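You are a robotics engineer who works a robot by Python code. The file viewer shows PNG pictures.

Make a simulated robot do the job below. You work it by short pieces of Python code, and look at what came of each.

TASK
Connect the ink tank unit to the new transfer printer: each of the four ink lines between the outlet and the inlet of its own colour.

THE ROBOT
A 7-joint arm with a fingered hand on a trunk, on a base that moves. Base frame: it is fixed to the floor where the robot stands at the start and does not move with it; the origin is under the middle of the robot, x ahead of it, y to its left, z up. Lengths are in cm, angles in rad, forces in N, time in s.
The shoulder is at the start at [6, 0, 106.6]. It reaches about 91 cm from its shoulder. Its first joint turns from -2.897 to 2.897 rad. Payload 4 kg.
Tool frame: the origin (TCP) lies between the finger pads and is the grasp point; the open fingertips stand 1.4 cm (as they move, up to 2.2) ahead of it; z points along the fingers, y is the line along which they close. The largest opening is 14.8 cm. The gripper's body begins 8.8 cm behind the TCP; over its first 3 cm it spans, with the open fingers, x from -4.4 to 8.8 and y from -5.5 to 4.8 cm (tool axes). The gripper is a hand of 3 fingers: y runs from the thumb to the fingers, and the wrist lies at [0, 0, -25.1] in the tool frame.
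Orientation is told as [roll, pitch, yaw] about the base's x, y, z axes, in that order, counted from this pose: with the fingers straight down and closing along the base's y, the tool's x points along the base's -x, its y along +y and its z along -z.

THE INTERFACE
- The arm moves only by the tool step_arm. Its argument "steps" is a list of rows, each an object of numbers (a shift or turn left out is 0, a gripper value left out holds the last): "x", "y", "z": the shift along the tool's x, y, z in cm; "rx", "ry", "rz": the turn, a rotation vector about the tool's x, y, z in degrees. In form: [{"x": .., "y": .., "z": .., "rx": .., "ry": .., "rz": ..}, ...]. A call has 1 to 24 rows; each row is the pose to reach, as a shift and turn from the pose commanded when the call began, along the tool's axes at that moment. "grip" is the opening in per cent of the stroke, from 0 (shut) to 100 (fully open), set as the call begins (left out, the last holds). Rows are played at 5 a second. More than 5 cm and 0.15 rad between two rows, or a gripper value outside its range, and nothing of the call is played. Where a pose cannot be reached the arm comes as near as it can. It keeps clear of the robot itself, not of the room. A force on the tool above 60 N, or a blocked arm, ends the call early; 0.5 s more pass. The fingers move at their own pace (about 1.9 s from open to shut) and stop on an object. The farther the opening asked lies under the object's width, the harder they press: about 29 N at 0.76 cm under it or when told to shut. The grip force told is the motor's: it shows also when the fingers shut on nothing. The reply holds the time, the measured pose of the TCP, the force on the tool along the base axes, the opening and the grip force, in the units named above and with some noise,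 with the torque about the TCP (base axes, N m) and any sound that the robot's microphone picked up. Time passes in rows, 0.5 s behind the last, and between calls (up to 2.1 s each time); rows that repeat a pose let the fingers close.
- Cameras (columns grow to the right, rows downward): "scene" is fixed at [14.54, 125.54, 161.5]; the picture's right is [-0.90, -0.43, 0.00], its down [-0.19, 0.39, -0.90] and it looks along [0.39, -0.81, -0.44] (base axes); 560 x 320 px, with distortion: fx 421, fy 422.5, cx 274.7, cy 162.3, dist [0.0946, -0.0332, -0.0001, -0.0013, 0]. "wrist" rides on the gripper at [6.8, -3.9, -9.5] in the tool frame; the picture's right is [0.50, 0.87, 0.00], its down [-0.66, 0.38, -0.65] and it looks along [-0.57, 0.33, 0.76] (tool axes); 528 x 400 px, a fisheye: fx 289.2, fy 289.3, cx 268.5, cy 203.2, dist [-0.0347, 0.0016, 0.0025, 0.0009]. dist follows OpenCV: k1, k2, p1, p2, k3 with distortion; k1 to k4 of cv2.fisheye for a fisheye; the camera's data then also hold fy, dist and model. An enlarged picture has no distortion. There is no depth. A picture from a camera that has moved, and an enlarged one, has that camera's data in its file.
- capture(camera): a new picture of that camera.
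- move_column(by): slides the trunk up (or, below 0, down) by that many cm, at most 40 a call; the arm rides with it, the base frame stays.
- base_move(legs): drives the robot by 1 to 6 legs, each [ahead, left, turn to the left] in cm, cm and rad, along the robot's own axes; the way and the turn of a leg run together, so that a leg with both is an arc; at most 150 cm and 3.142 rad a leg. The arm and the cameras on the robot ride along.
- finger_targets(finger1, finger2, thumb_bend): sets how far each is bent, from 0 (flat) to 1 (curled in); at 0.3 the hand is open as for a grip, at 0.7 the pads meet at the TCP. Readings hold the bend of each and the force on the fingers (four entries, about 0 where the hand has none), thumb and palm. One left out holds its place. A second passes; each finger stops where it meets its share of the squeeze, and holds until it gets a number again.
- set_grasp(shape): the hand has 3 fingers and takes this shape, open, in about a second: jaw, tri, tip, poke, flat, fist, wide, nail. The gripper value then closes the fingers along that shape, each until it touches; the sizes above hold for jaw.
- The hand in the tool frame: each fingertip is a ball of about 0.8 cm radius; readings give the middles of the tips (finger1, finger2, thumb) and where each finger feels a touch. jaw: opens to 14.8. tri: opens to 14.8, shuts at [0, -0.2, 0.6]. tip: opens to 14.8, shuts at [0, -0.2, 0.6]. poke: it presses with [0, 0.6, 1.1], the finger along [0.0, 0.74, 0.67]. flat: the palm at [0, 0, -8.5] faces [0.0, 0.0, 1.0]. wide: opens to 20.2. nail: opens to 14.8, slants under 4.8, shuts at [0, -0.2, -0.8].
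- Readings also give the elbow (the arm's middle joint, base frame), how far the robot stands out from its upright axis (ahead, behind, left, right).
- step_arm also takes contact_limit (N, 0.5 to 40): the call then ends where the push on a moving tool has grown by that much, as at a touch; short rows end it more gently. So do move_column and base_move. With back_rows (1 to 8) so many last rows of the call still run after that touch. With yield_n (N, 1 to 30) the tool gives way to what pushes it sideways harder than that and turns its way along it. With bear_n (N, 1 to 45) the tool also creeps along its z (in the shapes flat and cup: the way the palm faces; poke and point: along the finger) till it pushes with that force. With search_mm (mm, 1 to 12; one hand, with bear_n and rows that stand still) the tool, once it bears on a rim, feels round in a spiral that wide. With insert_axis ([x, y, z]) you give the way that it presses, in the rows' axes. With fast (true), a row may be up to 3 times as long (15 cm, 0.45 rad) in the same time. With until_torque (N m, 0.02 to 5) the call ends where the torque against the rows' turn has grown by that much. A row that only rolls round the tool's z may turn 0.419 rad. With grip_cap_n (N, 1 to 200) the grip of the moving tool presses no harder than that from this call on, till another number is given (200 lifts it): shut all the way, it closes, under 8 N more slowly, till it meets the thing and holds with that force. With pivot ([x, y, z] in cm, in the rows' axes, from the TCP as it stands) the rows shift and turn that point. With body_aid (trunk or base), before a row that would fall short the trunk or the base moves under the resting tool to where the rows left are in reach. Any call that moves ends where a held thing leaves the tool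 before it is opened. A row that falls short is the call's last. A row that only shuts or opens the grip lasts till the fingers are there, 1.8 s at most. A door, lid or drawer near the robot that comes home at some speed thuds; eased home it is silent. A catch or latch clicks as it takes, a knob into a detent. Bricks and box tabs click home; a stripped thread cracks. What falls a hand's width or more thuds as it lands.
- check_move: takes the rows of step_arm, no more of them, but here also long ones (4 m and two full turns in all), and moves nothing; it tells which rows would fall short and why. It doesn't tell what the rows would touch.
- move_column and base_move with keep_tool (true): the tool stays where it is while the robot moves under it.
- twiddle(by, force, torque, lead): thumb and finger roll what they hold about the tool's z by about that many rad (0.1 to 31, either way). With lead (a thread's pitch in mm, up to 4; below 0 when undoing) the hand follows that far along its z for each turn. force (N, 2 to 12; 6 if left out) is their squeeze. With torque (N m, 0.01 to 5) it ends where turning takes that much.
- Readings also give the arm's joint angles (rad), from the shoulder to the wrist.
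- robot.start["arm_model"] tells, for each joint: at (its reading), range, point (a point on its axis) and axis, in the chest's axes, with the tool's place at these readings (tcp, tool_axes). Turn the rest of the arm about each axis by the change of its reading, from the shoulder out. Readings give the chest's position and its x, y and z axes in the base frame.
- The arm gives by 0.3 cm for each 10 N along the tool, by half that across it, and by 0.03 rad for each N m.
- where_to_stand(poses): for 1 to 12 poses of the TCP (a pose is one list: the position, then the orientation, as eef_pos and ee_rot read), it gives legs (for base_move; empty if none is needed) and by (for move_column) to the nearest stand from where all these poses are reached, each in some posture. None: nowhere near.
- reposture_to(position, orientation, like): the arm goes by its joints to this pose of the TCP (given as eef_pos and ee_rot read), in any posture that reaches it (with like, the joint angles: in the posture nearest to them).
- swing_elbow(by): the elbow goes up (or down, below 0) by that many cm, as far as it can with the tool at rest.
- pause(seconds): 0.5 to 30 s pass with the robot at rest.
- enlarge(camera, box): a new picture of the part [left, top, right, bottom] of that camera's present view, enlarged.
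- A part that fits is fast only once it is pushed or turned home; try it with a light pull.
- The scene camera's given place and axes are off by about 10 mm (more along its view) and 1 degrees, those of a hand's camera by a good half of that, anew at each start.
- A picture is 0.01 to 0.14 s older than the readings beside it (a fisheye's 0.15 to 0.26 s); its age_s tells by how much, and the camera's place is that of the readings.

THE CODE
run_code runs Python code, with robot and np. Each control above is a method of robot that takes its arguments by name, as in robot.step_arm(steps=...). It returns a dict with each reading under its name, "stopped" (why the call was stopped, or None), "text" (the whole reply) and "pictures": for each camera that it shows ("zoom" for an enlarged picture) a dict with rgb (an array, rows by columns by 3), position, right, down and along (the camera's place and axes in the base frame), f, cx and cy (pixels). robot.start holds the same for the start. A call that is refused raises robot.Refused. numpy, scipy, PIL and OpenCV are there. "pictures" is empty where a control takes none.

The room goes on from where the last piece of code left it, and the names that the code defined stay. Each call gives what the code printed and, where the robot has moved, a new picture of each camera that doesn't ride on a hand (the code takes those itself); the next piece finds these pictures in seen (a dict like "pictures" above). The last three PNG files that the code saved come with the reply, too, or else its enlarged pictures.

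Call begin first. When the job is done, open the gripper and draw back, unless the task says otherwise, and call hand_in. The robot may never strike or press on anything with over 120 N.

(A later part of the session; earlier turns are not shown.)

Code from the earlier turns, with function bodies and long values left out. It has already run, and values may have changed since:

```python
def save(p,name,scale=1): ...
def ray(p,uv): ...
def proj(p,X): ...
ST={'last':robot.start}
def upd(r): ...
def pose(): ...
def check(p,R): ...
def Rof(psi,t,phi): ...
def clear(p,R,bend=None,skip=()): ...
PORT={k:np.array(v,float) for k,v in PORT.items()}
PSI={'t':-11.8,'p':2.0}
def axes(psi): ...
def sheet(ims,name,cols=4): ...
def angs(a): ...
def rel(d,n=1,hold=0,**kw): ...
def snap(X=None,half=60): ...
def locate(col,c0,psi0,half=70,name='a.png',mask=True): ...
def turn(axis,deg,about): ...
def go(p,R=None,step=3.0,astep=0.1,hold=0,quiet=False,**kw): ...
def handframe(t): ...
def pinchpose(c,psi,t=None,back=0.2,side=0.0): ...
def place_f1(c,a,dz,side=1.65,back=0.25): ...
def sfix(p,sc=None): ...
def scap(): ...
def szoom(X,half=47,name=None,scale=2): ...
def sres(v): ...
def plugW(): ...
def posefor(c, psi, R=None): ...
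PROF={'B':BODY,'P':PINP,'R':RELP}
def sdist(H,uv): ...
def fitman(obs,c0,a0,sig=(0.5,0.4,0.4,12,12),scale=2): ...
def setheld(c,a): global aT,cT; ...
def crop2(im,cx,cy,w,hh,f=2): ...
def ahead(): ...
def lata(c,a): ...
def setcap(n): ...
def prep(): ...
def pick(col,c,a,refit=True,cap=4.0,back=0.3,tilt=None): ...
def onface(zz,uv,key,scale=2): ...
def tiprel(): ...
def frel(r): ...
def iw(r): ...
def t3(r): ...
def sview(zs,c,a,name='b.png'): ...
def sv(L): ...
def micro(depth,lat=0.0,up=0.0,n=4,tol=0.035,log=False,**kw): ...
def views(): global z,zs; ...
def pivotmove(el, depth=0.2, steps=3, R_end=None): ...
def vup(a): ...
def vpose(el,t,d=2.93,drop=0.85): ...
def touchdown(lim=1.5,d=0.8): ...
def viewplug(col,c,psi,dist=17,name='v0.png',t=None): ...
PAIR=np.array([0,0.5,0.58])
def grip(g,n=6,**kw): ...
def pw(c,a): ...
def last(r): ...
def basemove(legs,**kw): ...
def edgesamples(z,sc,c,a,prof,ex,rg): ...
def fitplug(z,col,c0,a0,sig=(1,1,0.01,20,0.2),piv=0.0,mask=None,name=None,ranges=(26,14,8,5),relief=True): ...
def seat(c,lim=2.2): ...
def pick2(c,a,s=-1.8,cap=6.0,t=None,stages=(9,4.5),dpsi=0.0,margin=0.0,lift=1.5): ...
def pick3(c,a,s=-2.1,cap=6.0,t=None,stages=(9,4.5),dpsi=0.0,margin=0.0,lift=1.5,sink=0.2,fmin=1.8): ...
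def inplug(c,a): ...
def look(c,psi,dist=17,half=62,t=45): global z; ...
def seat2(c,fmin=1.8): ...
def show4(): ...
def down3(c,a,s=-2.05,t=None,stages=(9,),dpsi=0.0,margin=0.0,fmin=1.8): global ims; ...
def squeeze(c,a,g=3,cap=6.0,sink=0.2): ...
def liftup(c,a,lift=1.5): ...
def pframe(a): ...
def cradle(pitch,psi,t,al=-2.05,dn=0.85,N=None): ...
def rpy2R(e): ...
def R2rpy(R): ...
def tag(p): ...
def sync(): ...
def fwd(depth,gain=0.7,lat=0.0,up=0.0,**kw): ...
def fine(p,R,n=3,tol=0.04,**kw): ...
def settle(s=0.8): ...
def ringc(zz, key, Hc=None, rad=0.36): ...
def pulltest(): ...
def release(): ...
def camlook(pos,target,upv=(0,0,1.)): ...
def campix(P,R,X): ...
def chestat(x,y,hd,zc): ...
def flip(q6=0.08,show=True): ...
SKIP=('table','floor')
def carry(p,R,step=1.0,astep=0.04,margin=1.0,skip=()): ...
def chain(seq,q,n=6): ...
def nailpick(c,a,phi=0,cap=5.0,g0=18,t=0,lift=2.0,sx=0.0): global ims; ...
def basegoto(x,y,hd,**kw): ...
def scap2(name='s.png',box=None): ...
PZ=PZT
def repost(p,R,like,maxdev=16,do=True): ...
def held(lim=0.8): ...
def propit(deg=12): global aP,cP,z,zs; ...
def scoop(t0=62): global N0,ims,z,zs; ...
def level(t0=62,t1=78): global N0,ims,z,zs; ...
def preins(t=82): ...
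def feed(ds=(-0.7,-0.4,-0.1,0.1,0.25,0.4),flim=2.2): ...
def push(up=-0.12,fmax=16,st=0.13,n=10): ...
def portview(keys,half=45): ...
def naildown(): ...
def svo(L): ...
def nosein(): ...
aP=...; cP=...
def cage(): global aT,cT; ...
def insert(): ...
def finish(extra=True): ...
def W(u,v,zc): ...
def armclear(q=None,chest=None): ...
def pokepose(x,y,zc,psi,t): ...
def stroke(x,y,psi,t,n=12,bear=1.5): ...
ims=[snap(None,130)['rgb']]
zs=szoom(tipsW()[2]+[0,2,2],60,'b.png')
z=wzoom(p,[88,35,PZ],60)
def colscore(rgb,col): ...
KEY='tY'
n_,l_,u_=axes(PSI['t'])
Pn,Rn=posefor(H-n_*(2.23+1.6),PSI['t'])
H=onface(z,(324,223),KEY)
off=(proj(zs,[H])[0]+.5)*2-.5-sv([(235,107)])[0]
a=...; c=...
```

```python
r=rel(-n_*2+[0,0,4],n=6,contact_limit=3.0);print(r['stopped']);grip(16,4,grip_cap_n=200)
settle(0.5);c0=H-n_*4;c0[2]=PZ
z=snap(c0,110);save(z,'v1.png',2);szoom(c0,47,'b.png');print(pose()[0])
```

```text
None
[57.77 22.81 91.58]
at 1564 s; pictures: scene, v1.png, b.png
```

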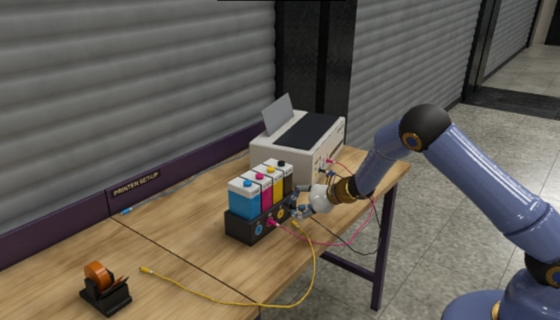

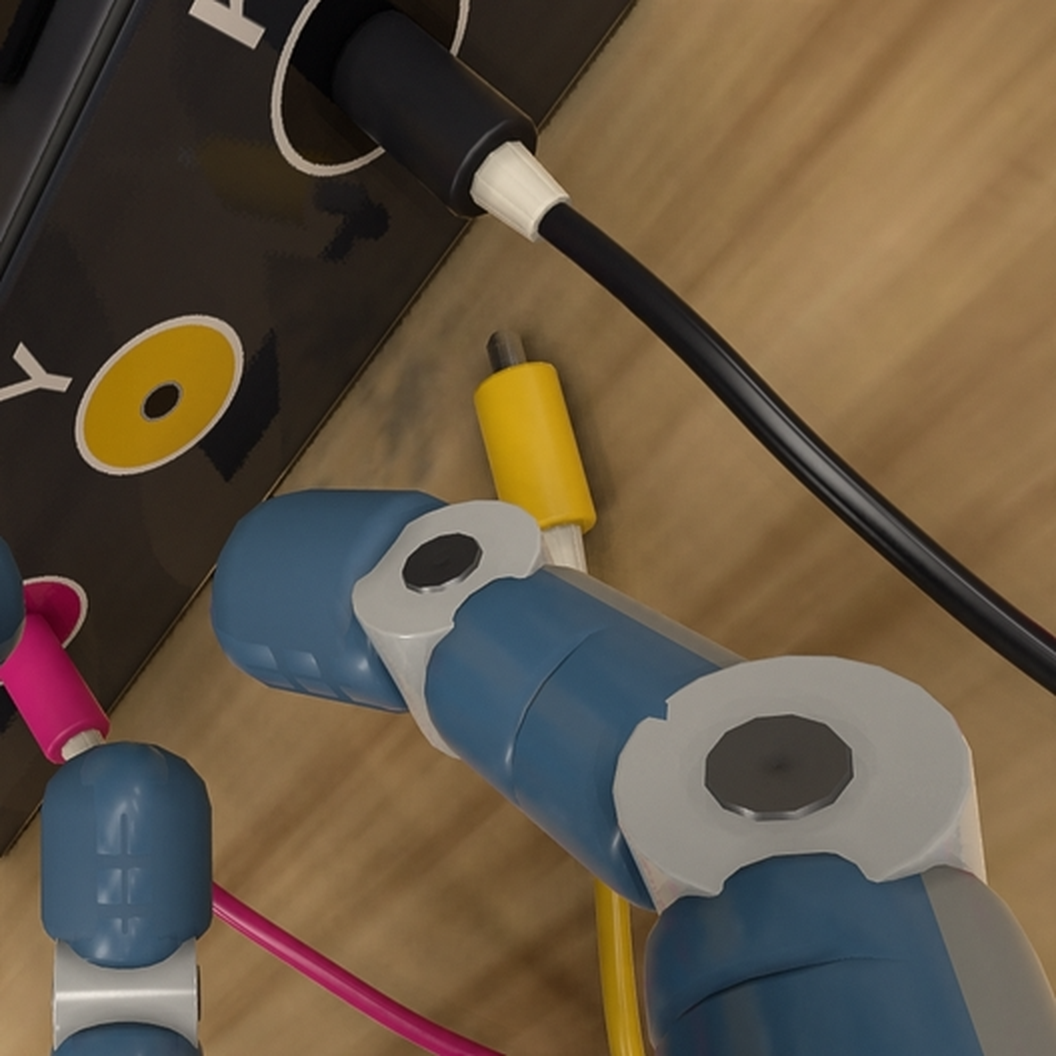

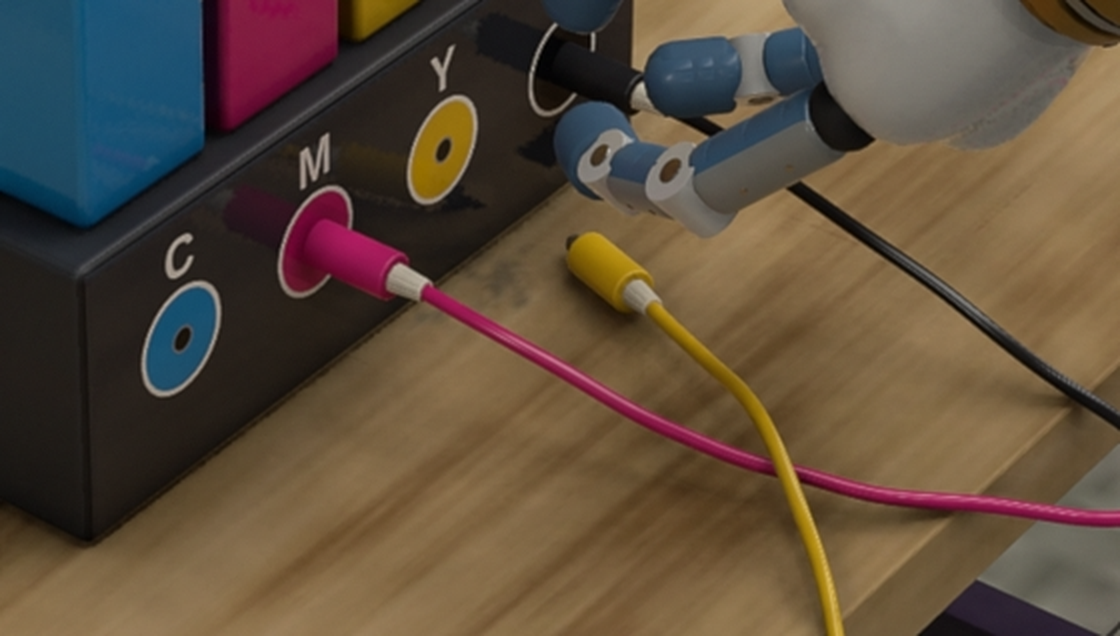

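```python
def ontable(zz,uv,scale=2,zh=PZ):
    o,d=ray(zz,(np.array(uv,float)+.5)/scale-.5);return o+d*(zh-o[2])/d[2]
p1=ontable(z,(505,345));p2=ontable(z,(565,545));a0=(p1-p2)/np.linalg.norm(p1-p2);c0=p1-2.1*a0;print(p1,p2,angs(a0),c0)
look(c0,angs(a0)[0],t=48);print(armclear(),ST['last']['joint angles'])
c,a=locate('Y',c0,angs(a0)[0],half=62,name='a.png',mask=True)[:2];print(c,angs(a))
```

```text
[60.97 18.68 82.7 ] [58.27 20.75 82.7 ] [-37.43   0.  ] [59.3  19.96 82.7 ]
(18.8, 'table') [-0.288, 0.949, -0.668, 1.822, -0.117, -0.218, -2.307]
fit [59.6 20.  82.7] [-40.23   0.  ] dx [-0.31 -0.03  0.    7.42  0.  ] n [95, 14] med 0.87
[59.6 20.  82.7] [-40.23   0.  ]
at 1566 s; pictures: scene, v1.png, a.png
```

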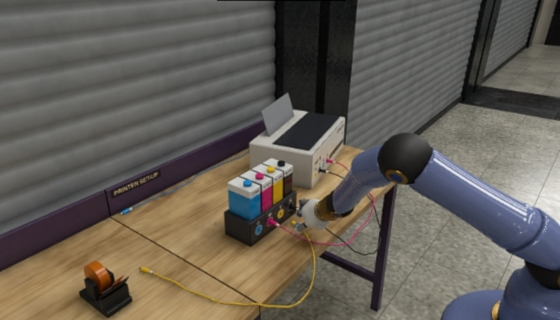

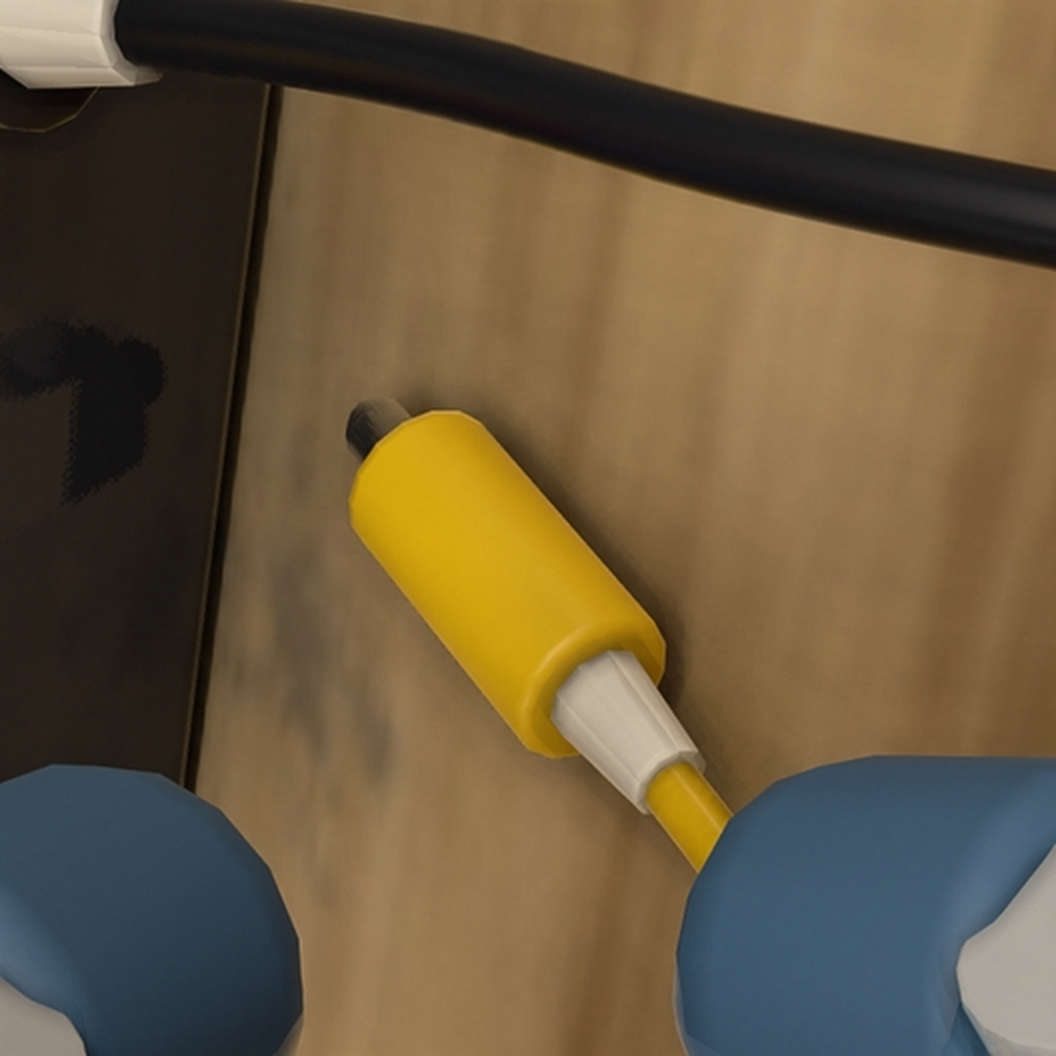

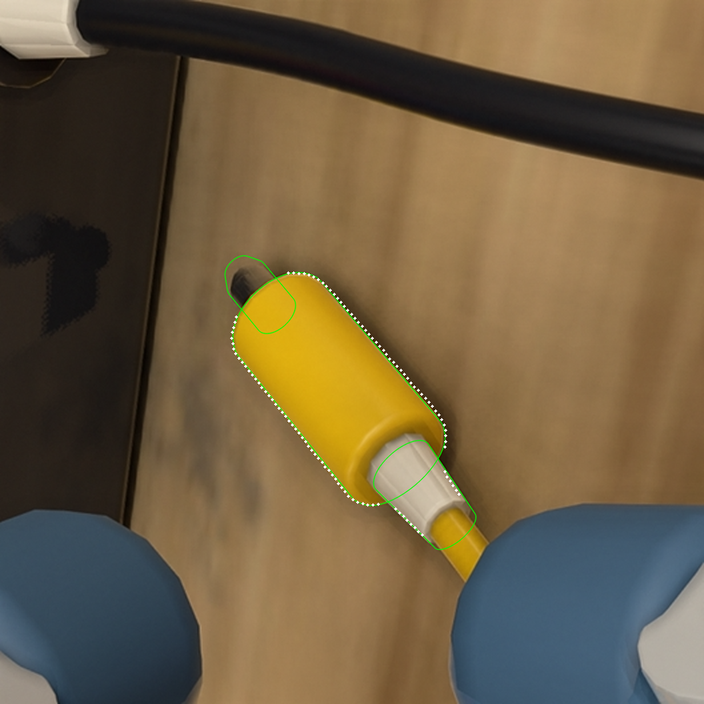

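```python
R=Rof(angs(a)[0],48,-90);P=c-1.85*a+[0,0,0.2]-R@PAIR
print(clear(P,R,skip=SKIP),check(P,R)[:60])
down3(c,a,s=-1.8,t=48,stages=(7,));print(armclear(),ST['last']['joint angles'])
squeeze(c,a,3);liftup(c,a,1.2)
```

```text
(3.38, 'tank', 17) every row is in reach
fingertips at the last pose, as now be
   open 2.35 lat [-1.64  1.74  0.06] along [-2.02 -2.05 -0.04] up [0.52 0.51 2.73] ff [0.0, 0.1, 0.0] F [0.54, -0.17, 0.13]
   open 2.36 lat [-1.61  1.71  0.04] along [-2.3  -2.29 -0.27] up [0.35 0.27 2.49] ff [1.1, 0.7, 0.0] F [-0.05, -0.03, 3.12]
   open 1.06 lat [-1.13  1.09  0.  ] along [-2.07 -2.02 -0.66] up [0.13 0.2  1.73] ff [1.9, 2.7, 0.0] F [0.9, -0.13, 4.48]
(14.2, 'table') [-0.237, 1.098, -0.66, 1.648, -0.091, -0.164, -2.244]
   open 0.86 lat [-0.72  1.04  0.14] along [-1.83 -1.84 -1.01] up [0.36 0.35 1.41] ff [3.7, 3.6, 4.2] F [-0.36, 0.35, 1.65]
   bend [0.69, 0.7, 0.68] 5.9 [[0.32, 0.41, 0.65], [-0.25, 0.47, 0.54], [0.01, -0.58, 1.08]]
in hand [ 0.13 -0.58  2.11] [-0.   -0.67  0.74]
open 0.8 [[0.89, 0.27, 0.54], [-0.96, 0.29, 0.46], [0.0, -0.75, 0.32]] ff [4.1, 3.7, 0.7] gf 6.3 [[0.43, 0.3, 0.44], [-0.31, 0.33, 0.4], [-0.04, -0.65, 1.17]] [-0.12, 0.0, 0.08] None
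at 1588 s; pictures: scene, a.png
```

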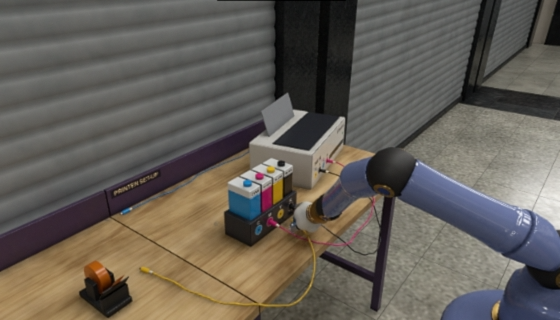

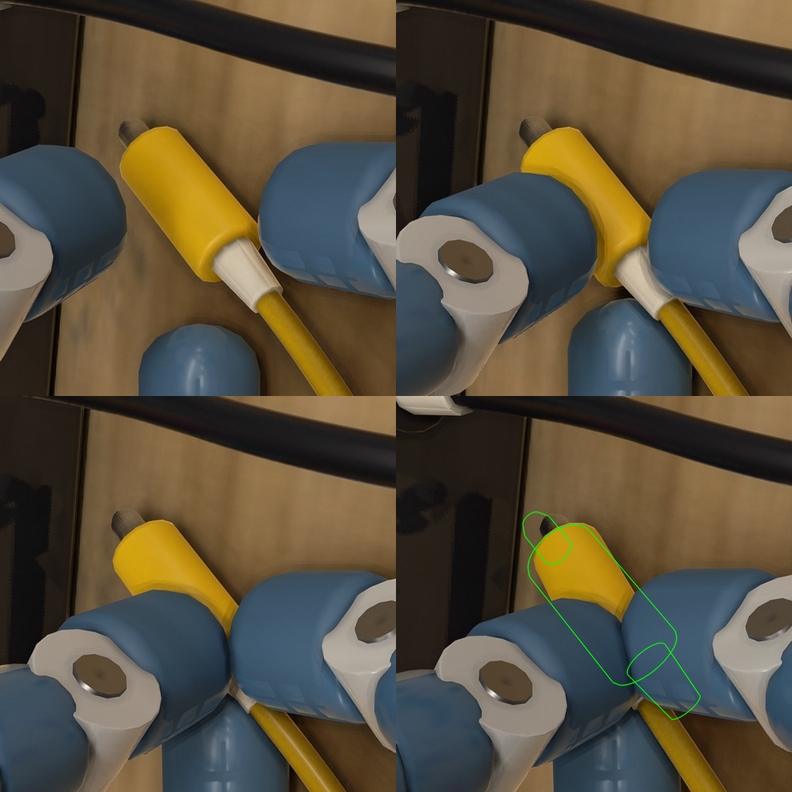

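```python
def keephold(r):
    # after a 'left the tool' stop while the pair still presses, ask for the shut grip so the fingers do not relax
    if r['stopped'] and 'left the tool' in r['stopped'] and min(r['finger forces'][:2])>2:
        r=upd(robot.step_arm(steps=[{}]*2,grip=0));print('  re-shut');t3(r)
    return r
def nosein():
    nn=axes(PSI[KEY[0]])[0]
    P_,R_=posefor(H-nn*(2.23+0.8),PSI[KEY[0]]);r=keephold(go(P_,R_,step=0.4,astep=0.03,hold=3,quiet=True));sync();iw(r)
    for d in (-0.5,-0.2,0.05,0.2,0.3):
        r=keephold(fwd(d,gain=0.7 if d<0.1 else 0.4))
        if frel(r)[0]<-1.4 or min(r['finger forces'][:2])<1:break
    settle(0.5);views()
cT=np.array([0.02,-0.62,2.35]);aT=np.array([0.03,-0.57,0.82]);aT/=np.linalg.norm(aT)
Pn,Rn=posefor(H-n_*(2.23+1.6),PSI['t'])
carry(*posefor(H-n_*(2.23+2.0)-[0,0,1.5],-25),step=0.6,skip=('table',))
r=keephold(go(Pn,Rn,step=0.4,astep=0.03,hold=3,quiet=True,contact_limit=3.0));t3(settle(0.6));views();print(plugW(),angs(plugW()[1]))
```

```text
  held? [3.8, 3.9, 0.4] [[0.38, 0.36, 0.56], [-0.28, 0.35, 0.51], [0.12, -0.69, 1.19]] [57.5 23.5 85.8] [-0.22  1.04 -0.66  1.84 -0.25 -0.57 -2.34]
open 0.8 [[0.89, 0.27, 0.54], [-0.96, 0.29, 0.46], [0.0, -0.75, 0.32]] ff [3.8, 3.8, 0.2] gf 6.1 [[0.28, 0.3, 0.48], [-0.31, 0.33, 0.5], None] [-0.07, -0.12, -0.34] None
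(array([60.17, 22.5 , 86.82]), array([ 0.98, -0.2 ,  0.01])) [-11.32   0.34]
at 1593 s; pictures: scene, v0.png, b.png
```

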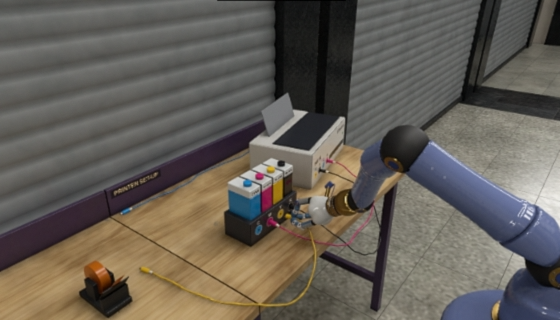

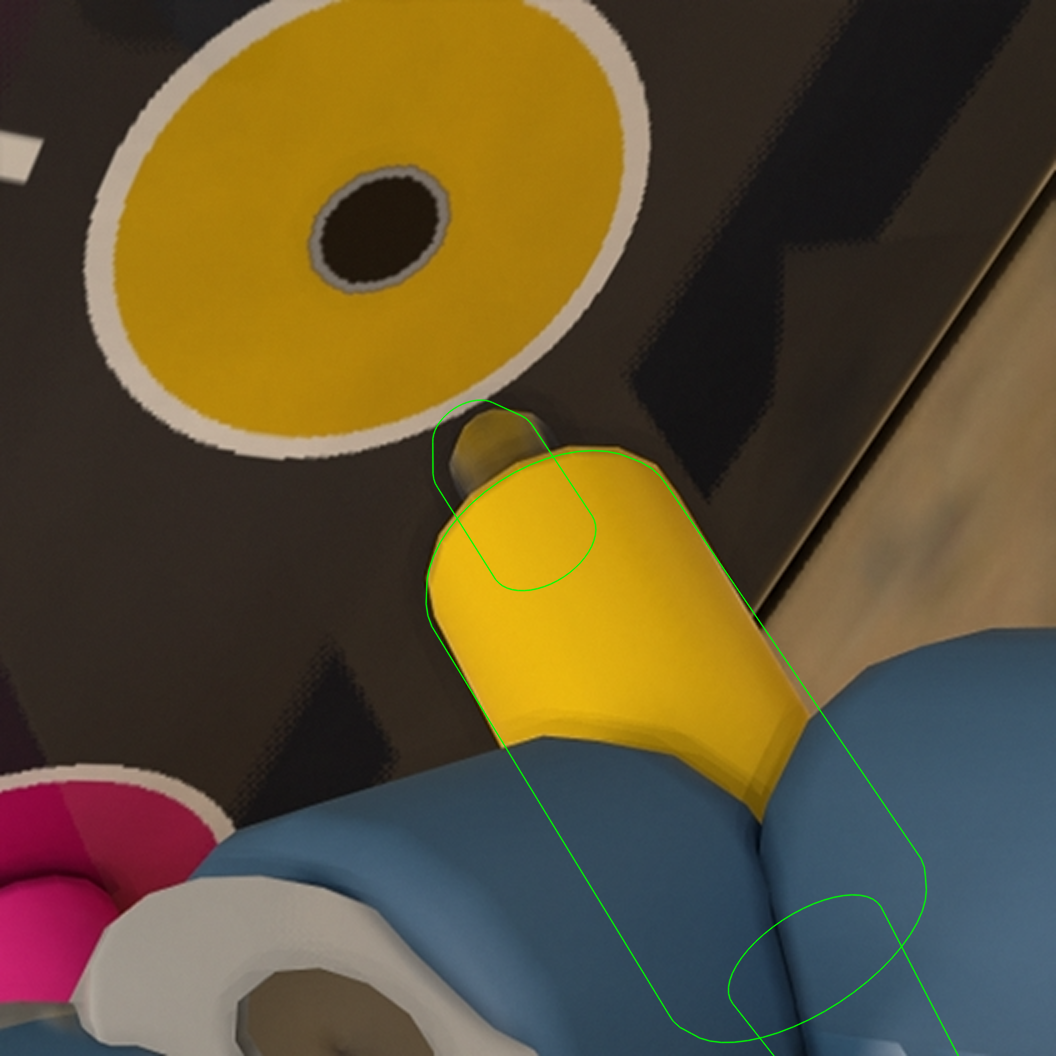

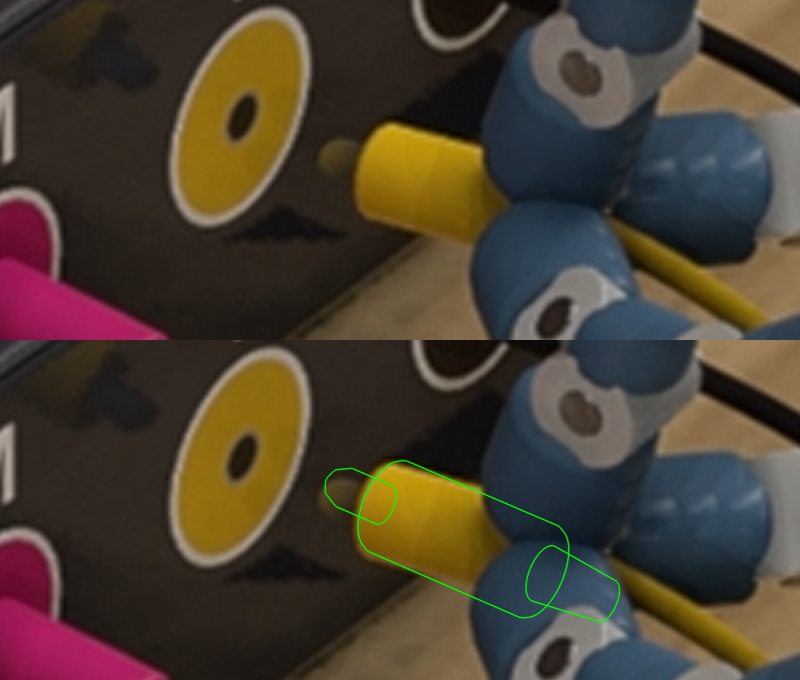

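```python
H=onface(z,(380,229),KEY);print(H,H-PORT[KEY])
off=(proj(zs,[H])[0]+.5)*2-.5-sv([(242,117)])[0];print(off)
c,a=fitman([(z,'B',[(501,745),(470,686),(435,620),(427,578),(440,535),(578,447),(620,448),(657,466),(700,536),(760,634),(808,714)],1.0),
 (z,'P',[(450,458),(460,428),(485,409),(510,409),(537,418),(550,445),(464,497)],1.0),
 (zs,'B',svo([(390,123),(430,134),(480,147),(356,190),(365,213),(410,229),(468,245),(367,143)]),0.7),
 (zs,'P',svo([(319,157),(340,139),(338,177)]),1.0)],*plugW(),sig=(0.5,0.5,0.5,10,10))
setheld(c,a)
assert abs(angs(a)[1])<14
nosein()
```

```text
[63.84 21.75 86.56] [0.01 0.03 0.03]
[-1.52  0.57]
fit [60.25 22.49 86.87] [-9.54 -6.6 ] dx [ 0.08 -0.01  0.05 -1.78 -6.95] rms 0.96 sd [0.02 0.01 0.01 0.43 0.51]
in hand [ 0.02 -0.71  2.39] [-0.   -0.47  0.88]
tip [-0.91 -0.15 -0.11] F [-0.11  0.16 -0.18] ff [3.8, 3.8, 0.3] [[0.89, 0.27, 0.54], [0.0, -0.75, 0.32]] None []
tip [-0.46  0.06 -0.05] F [ 0.27  0.42 -0.28] ff [3.8, 3.7, 0.2] [[0.89, 0.27, 0.54], [0.0, -0.75, 0.32]] None []
tip [-0.18 -0.02  0.  ] F [ 0.19 -0.15 -0.58] ff [3.9, 3.8, 0.2] [[0.89, 0.27, 0.54], [0.0, -0.75, 0.32]] None []
tip [0.1  0.01 0.15] F [-0.09 -0.1  -0.04] ff [3.8, 3.7, 1.6] [[0.89, 0.27, 0.54], [0.0, -0.75, 0.32]] None []
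tip [0.14 0.07 0.14] F [-0.94 -0.04  0.7 ] ff [4.0, 3.7, 2.1] [[0.89, 0.27, 0.54], [0.0, -0.75, 0.32]] None []
tip [0.27 0.05 0.11] F [-2.46 -0.1   0.37] ff [3.9, 4.0, 1.6] [[0.89, 0.27, 0.54], [0.01, -0.6, 0.32]] None []
at 1601 s; pictures: scene, v0.png, b.png
```

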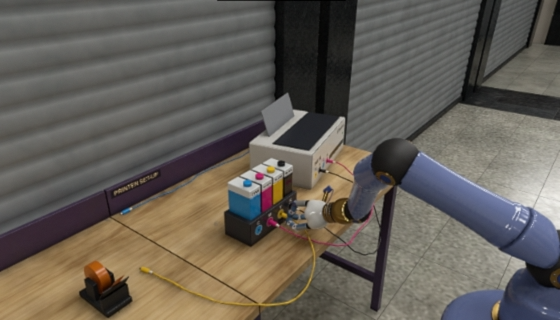

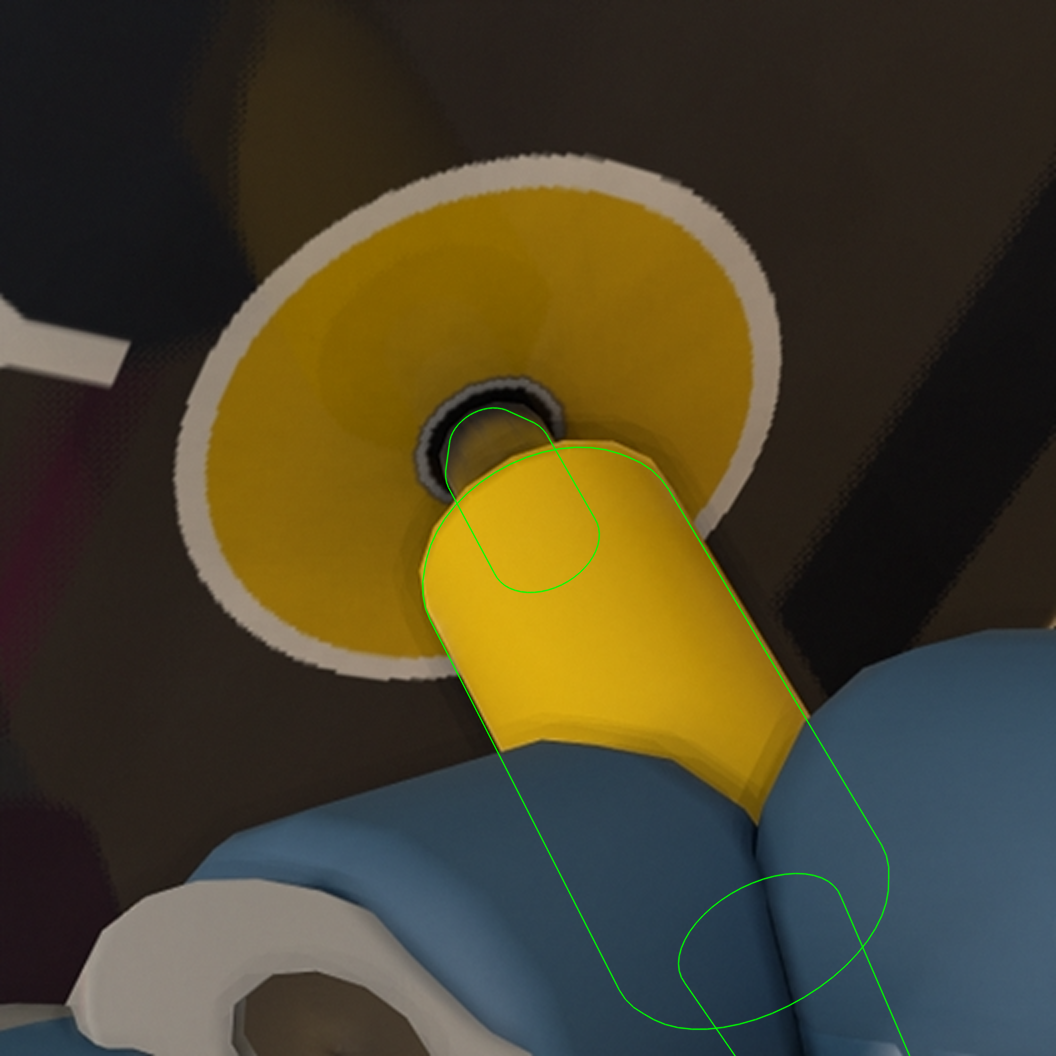

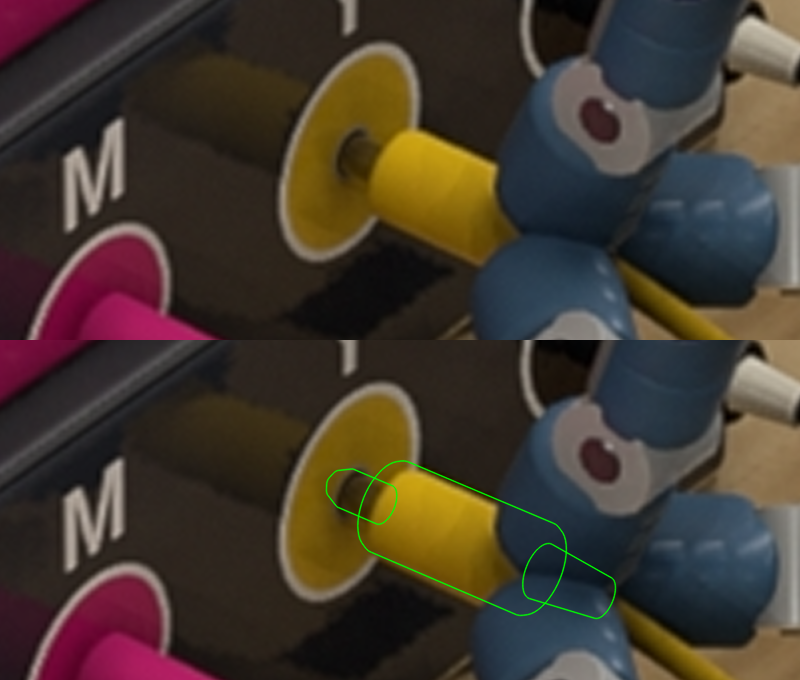

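```python
propit(11)
```

```text
tip [ 0.26 -0.15  0.09] F [-2.13  0.14 -0.33] ff [3.9, 3.8, 1.2] [[0.89, 0.27, 0.54], [0.01, -0.6, 0.32]] None []
at 1607 s; pictures: scene, v0.png, b.png
```

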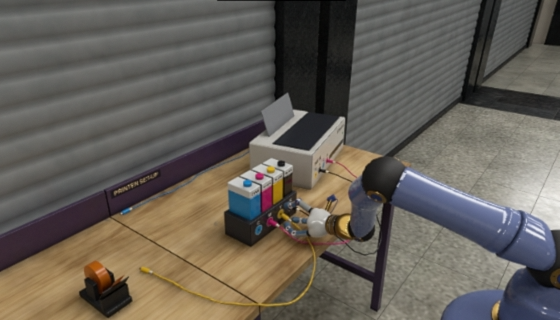

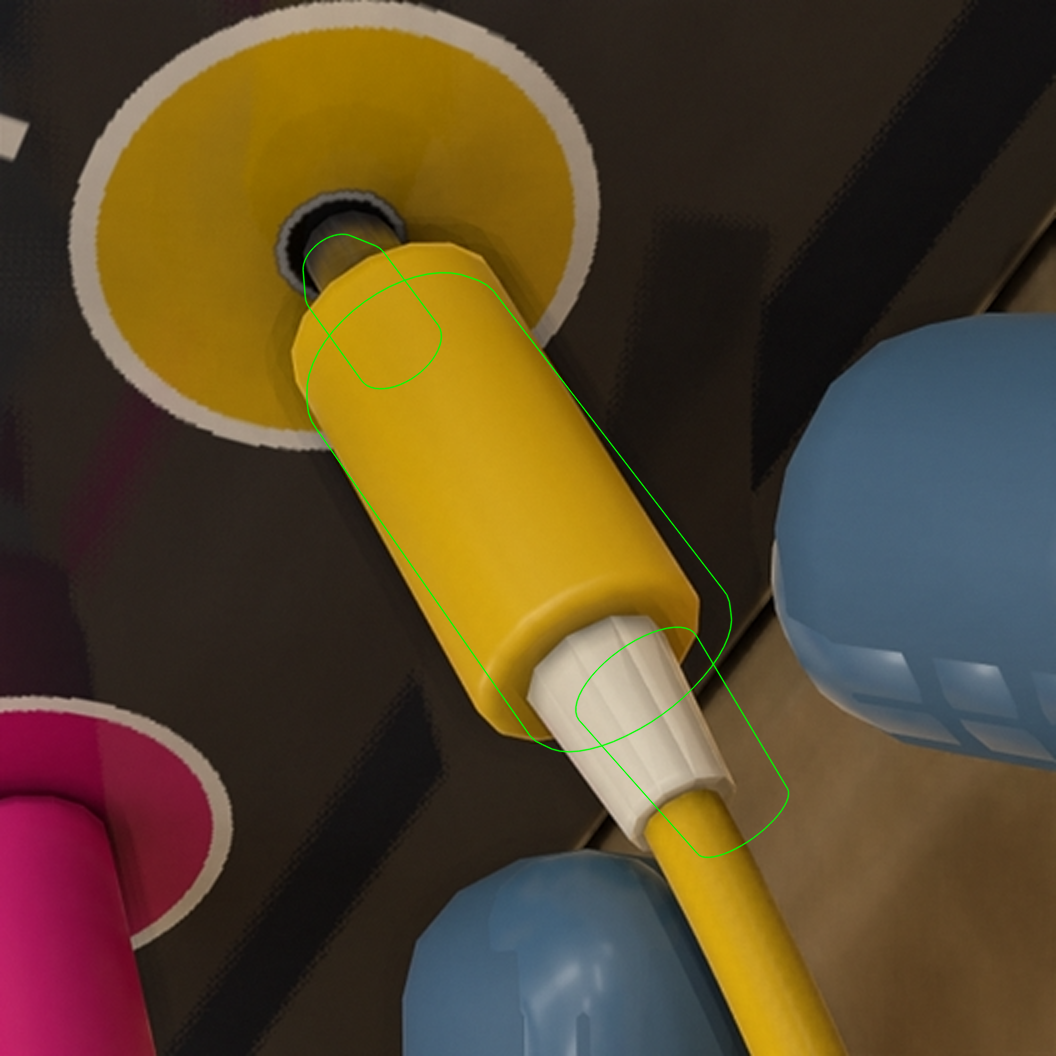

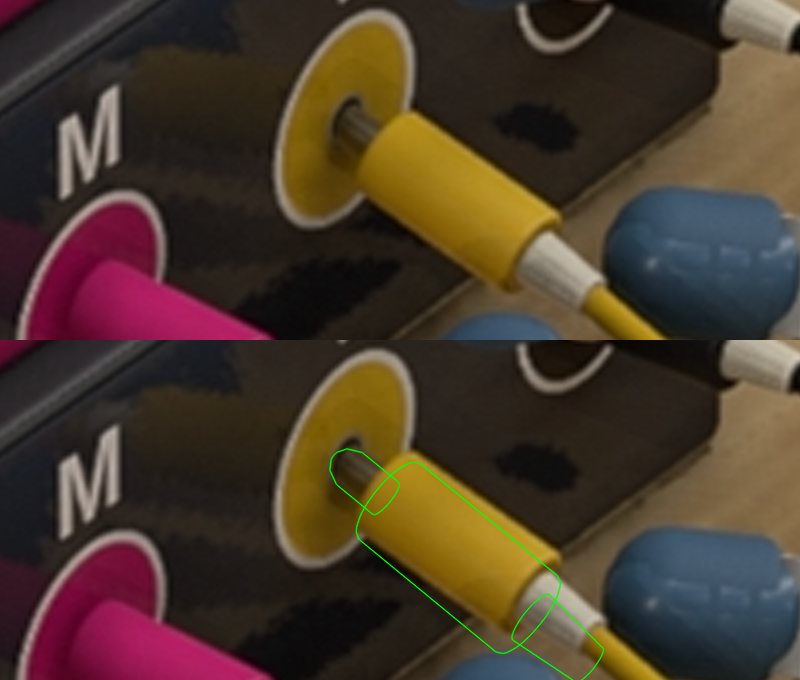

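```python
cP,aP=fitman([(z,'B',[(292,352),(303,315),(300,392),(380,530),(478,710),(503,735),(410,243),(450,243),(484,258),(560,378),(640,508),(697,598),(697,630)],1.0),
 (z,'T' if 'T' in PROF else 'B',[(540,715),(630,838),(735,788),(690,688)],1.0) if 'T' in PROF else (z,'P',[(308,262)],3.0),
 (z,'P',[(306,265),(320,228),(350,211),(385,220),(403,240)],1.5),
 (zs,'B',svo([(412,112),(480,160),(558,214),(358,180),(420,228),(505,290),(375,140)]),0.7)],cP,aP,sig=(0.3,0.5,0.5,12,12))
print(PROF.keys(),ST['last']['joint angles'],armclear(),cP+2.23*aP-H)
scoop();sheet(ims,'a.png',2);szoom(cP,47,'b.png')
```

```text
fit [61.94 22.05 86.  ] [-15.09  16.35] dx [ 0.09  0.09  0.18  3.36 -3.62] rms 1.69 sd [0.02 0.01 0.02 0.81 0.89]
dict_keys(['B', 'P', 'R']) [-0.098, 1.201, -0.613, 1.801, -0.124, -1.075, -2.534] (11.6, 'table') [ 0.16 -0.25  0.06]
clear (0.73, 'tank', 17)
tips in plug frame: along [-2.13 -2.33  1.67] lat [-1.53  1.78  0.32] up [-0.47 -0.32  3.48]
tips in plug frame: along [-2.47 -2.67  1.31] lat [-1.74  1.57  0.14] up [-1.54 -1.41  2.42]
tips in plug frame: along [-2.09 -2.18  1.31] lat [-0.94  0.67  0.14] up [-1.07 -1.06  2.42]
open 3.47 [[0.89, 0.39, 0.58], [-0.73, 0.39, 0.59], [-0.04, -4.52, 0.65]] ff [0.0, 0.0, 0.0] gf 0.0 None [0.09, 0.03, -0.02] None
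at 1612 s; pictures: scene, a.png, b.png
```

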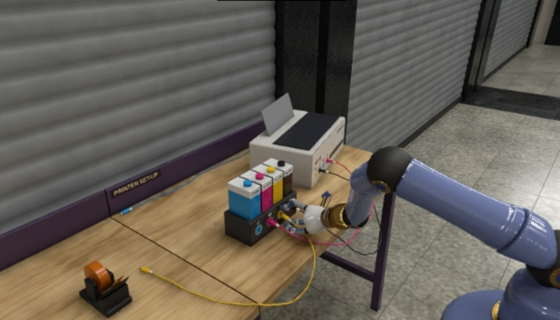

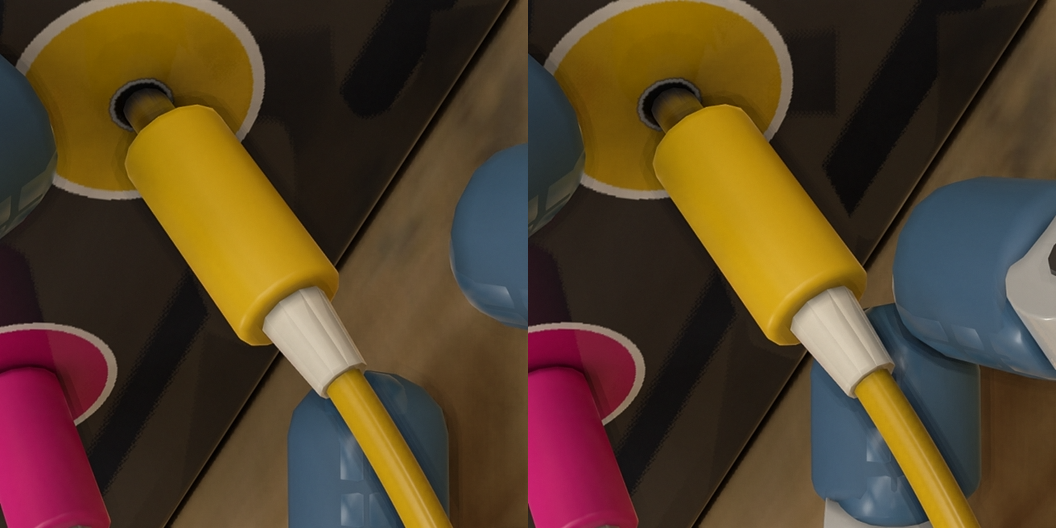

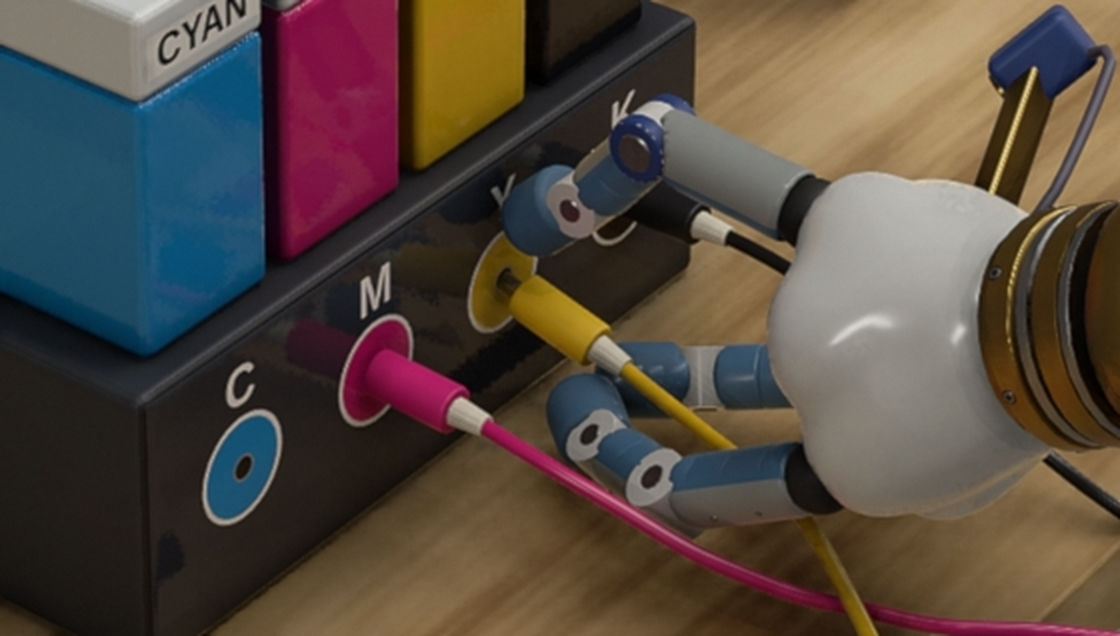

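```python
level()
if cage(): preins()
print(ST['last']['joint angles'],armclear())
```

```text
None
open 0.64 [[0.74, 0.34, 0.59], [-0.71, 0.42, 0.6], [0.01, -1.63, 0.59]] ff [2.7, 2.6, 4.0] gf 4.9 [[0.31, -0.01, 0.68], [-0.4, 0.03, 0.9], [0.02, -1.0, 0.86]] [-0.39, -0.25, -0.31] None
open 0.67 [[0.81, 0.42, 0.58], [-0.72, 0.4, 0.5], [0.03, -1.55, 0.8]] ff [1.4, 1.9, 2.5] gf 2.6 [[0.31, 0.05, 0.81], [-0.32, -0.03, 0.85], [-0.02, -0.91, 1.02]] [-0.4, 0.27, -0.34] None
open 0.08 [[0.6, 0.36, 0.64], [-0.49, 0.4, 0.65], [-0.01, -1.15, 0.81]] ff [9.1, 9.0, 10.3] gf 10.2 [[0.26, 0.12, 0.75], [-0.08, 0.01, 0.74], [-0.02, -0.64, 0.77]] [-0.29, -0.24, 0.22] None
  held? [9.1, 9.0, 10.3] [[0.26, 0.12, 0.75], [-0.08, 0.01, 0.74], [-0.02, -0.64, 0.77]] [59.1 22.6 86. ] [-0.09  1.25 -0.6   1.8  -0.06 -1.2  -2.55]
(1.45, 'table', 0)
open 0.08 [[0.6, 0.36, 0.64], [-0.49, 0.4, 0.65], [-0.01, -1.15, 0.81]] ff [8.9, 8.9, 10.3] gf 10.1 [[0.26, 0.04, 0.83], [-0.25, -0.1, 0.73], [0.04, -0.58, 0.81]] [-0.17, -0.01, -0.21] None
[-0.093, 1.264, -0.593, 1.838, 0.007, -1.309, -2.571] (11.7, 'table')
at 1626 s; pictures: scene, a.png, v0.png, b.png
```

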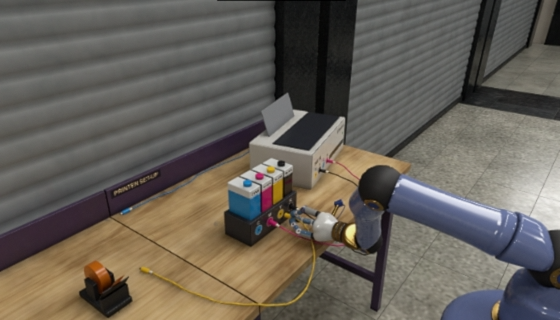

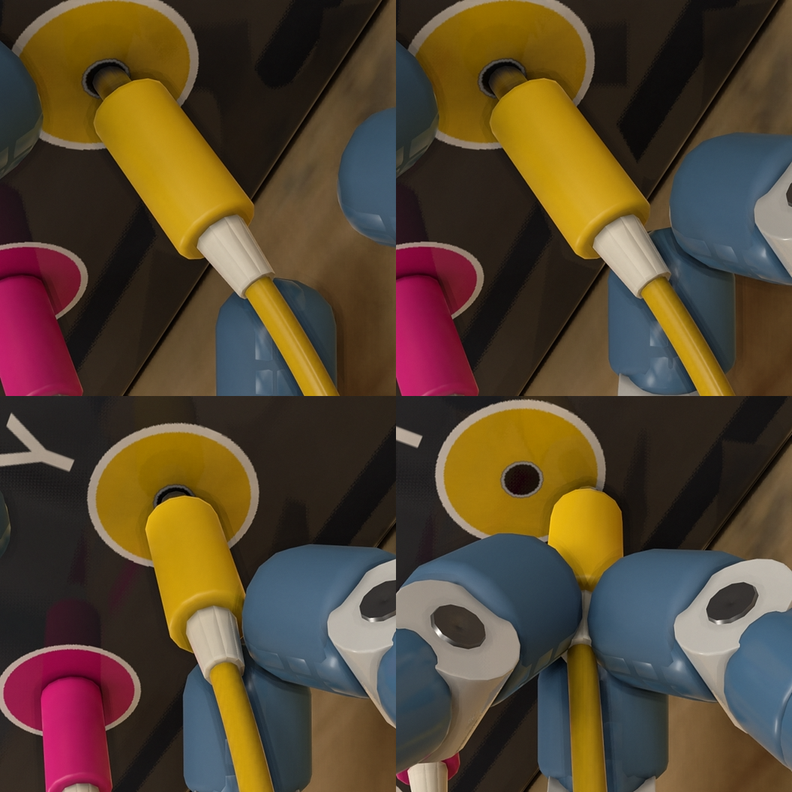

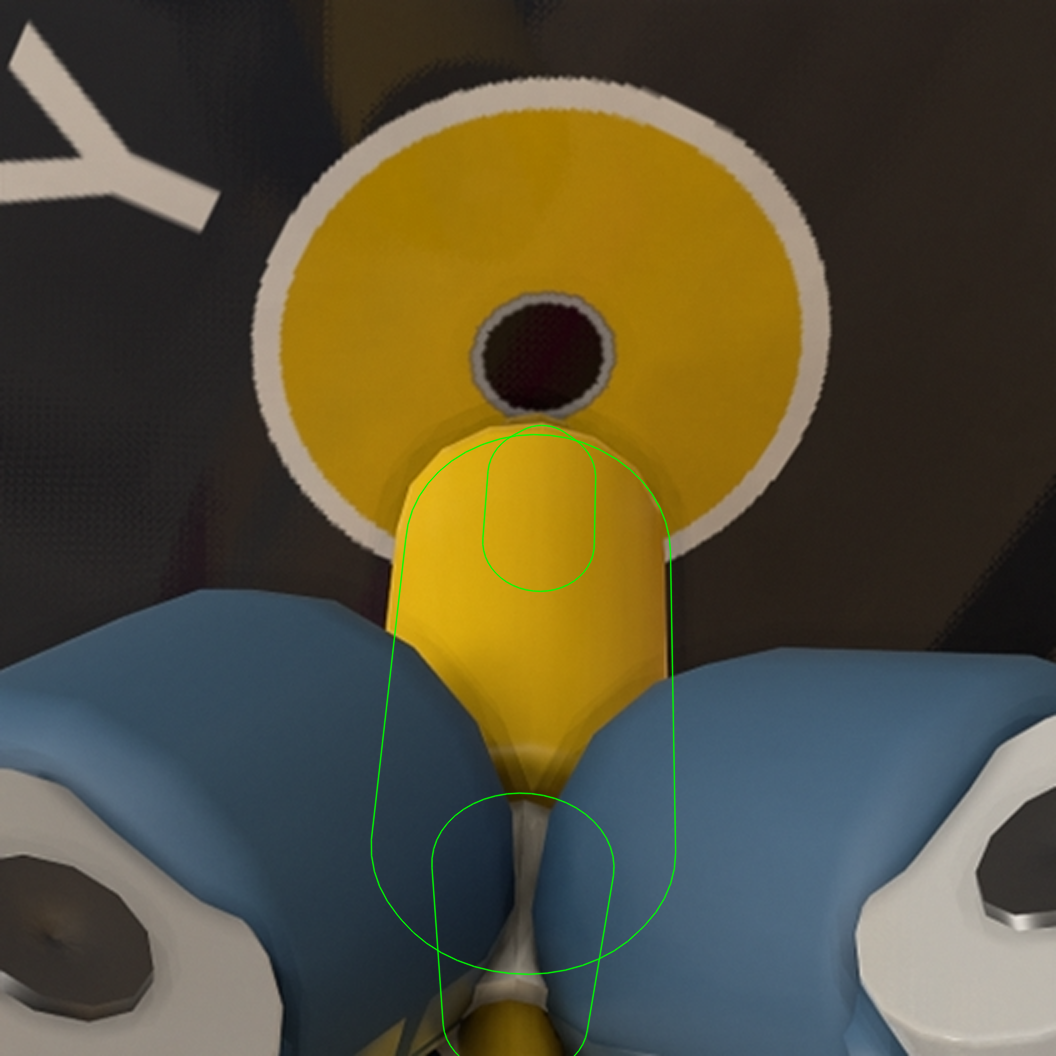

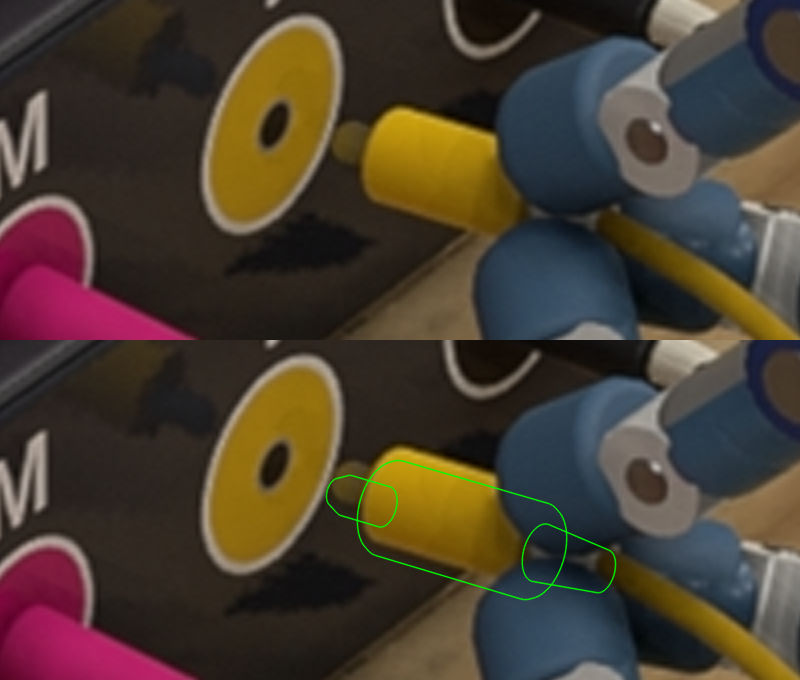

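```python
H=onface(z,(543,356),KEY);print(H,H-PORT[KEY])
off=(proj(zs,[H])[0]+.5)*2-.5-sv([(274,125)])[0];print(off)
c,a=fitman([(z,'B',[(386,625),(393,545),(410,487),(440,450),(485,427),(545,423),(595,437),(640,472),(662,515),(666,600),(668,675)],1.0),
 (z,'P',[(540,416)],2.0),
 (zs,'B',svo([(402,107),(450,120),(495,134),(362,172),(372,197),(430,217),(495,235),(376,127)]),0.7),
 (zs,'P',svo([(332,143),(353,121),(352,165)]),1.0)],*plugW(),sig=(0.3,0.5,0.5,10,10))
setheld(c,a);print(tiprel())
```

```text
[63.85 21.8  86.48] [ 0.02  0.08 -0.06]
[-2.61  3.63]
fit [60.69 22.41 86.96] [-11.48  -7.68] dx [ 0.01  0.05  0.06 -0.75  0.1 ] rms 0.5 sd [0.02 0.01 0.01 0.81 0.61]
in hand [ 0.05 -0.26  2.66] [-0. -0.  1.]
[-1.01 -0.03  0.18]
at 1626 s; pictures: none, as the robot has not moved
```

```python
ok=insert();print(ok)
```

```text
tip [-0.78 -0.03  0.04] F [-0.21 -0.17 -0.07] ff [9.0, 8.9, 10.3] [[0.6, 0.36, 0.64], [-0.01, -1.15, 0.81]] None []
tip [-0.37 -0.13  0.03] F [-0.22  0.2   0.17] ff [9.1, 8.8, 10.3] [[0.6, 0.36, 0.64], [-0.01, -1.15, 0.81]] None []
tip [-0.12 -0.05  0.06] F [-0.56  0.12 -0.32] ff [9.1, 8.9, 10.3] [[0.6, 0.36, 0.64], [-0.01, -1.15, 0.81]] None []
tip [ 0.1   0.02 -0.09] F [-0.13 -0.26  0.22] ff [9.3, 8.7, 10.8] [[0.6, 0.36, 0.64], [-0.01, -1.15, 0.81]] None []
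tip [ 0.23  0.01 -0.02] F [-2.48 -0.05 -0.13] ff [10.3, 9.5, 10.7] [[0.64, 0.52, 0.58], [-0.01, -1.15, 0.81]] None []
 level by -0.42202937265396223
tip [ 0.33 -0.03 -0.02] F [-3.49  0.09  0.89] ff [9.9, 9.5, 11.7] [[0.64, 0.52, 0.58], [-0.01, -1.15, 0.81]] None []
tip [ 0.35 -0.14 -0.23] F [-3.82  0.31  1.11] ff [9.0, 10.4, 15.1] [[0.51, 0.44, 0.47], [-0.01, -1.15, 0.81]] None []
tip [ 0.44  0.01 -0.33] F [-5.01 -0.17  1.46] ff [10.0, 10.0, 15.9] [[0.51, 0.44, 0.47], [-0.02, -1.17, 0.65]] None []
tip [ 0.54  0.05 -0.47] F [-6.32 -0.14  1.86] ff [10.3, 10.1, 16.3] [[0.51, 0.44, 0.47], [-0.02, -1.17, 0.65]] None []
tip [ 0.51 -0.   -0.36] F [-8.64 -0.36  1.59] ff [11.4, 10.3, 16.6] [[0.51, 0.44, 0.47], [-0.02, -1.17, 0.65]] None []
tip [ 0.76  0.02 -0.22] F [-10.91  -0.3    1.19] ff [13.0, 11.0, 16.4] [[0.51, 0.44, 0.47], [-0.02, -1.17, 0.65]] None []
tip [ 0.79  0.   -0.26] F [-12.06   0.45   1.94] ff [12.8, 11.3, 17.4] [[0.51, 0.44, 0.47], [-0.03, -1.04, 0.63]] None []
tip [ 0.85  0.09 -0.45] F [-9.06 -0.08  2.01] ff [10.8, 10.7, 18.0] [[0.51, 0.44, 0.47], [-0.03, -1.04, 0.63]] None []
tip [ 1.1  -0.01 -0.35] F [-9.07  0.25  2.84] ff [10.1, 10.5, 18.5] [[0.51, 0.44, 0.47], [-0.03, -1.04, 0.63]] None ['heard: snap']
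True
at 1643 s; pictures: scene, v0.png, b.png
```

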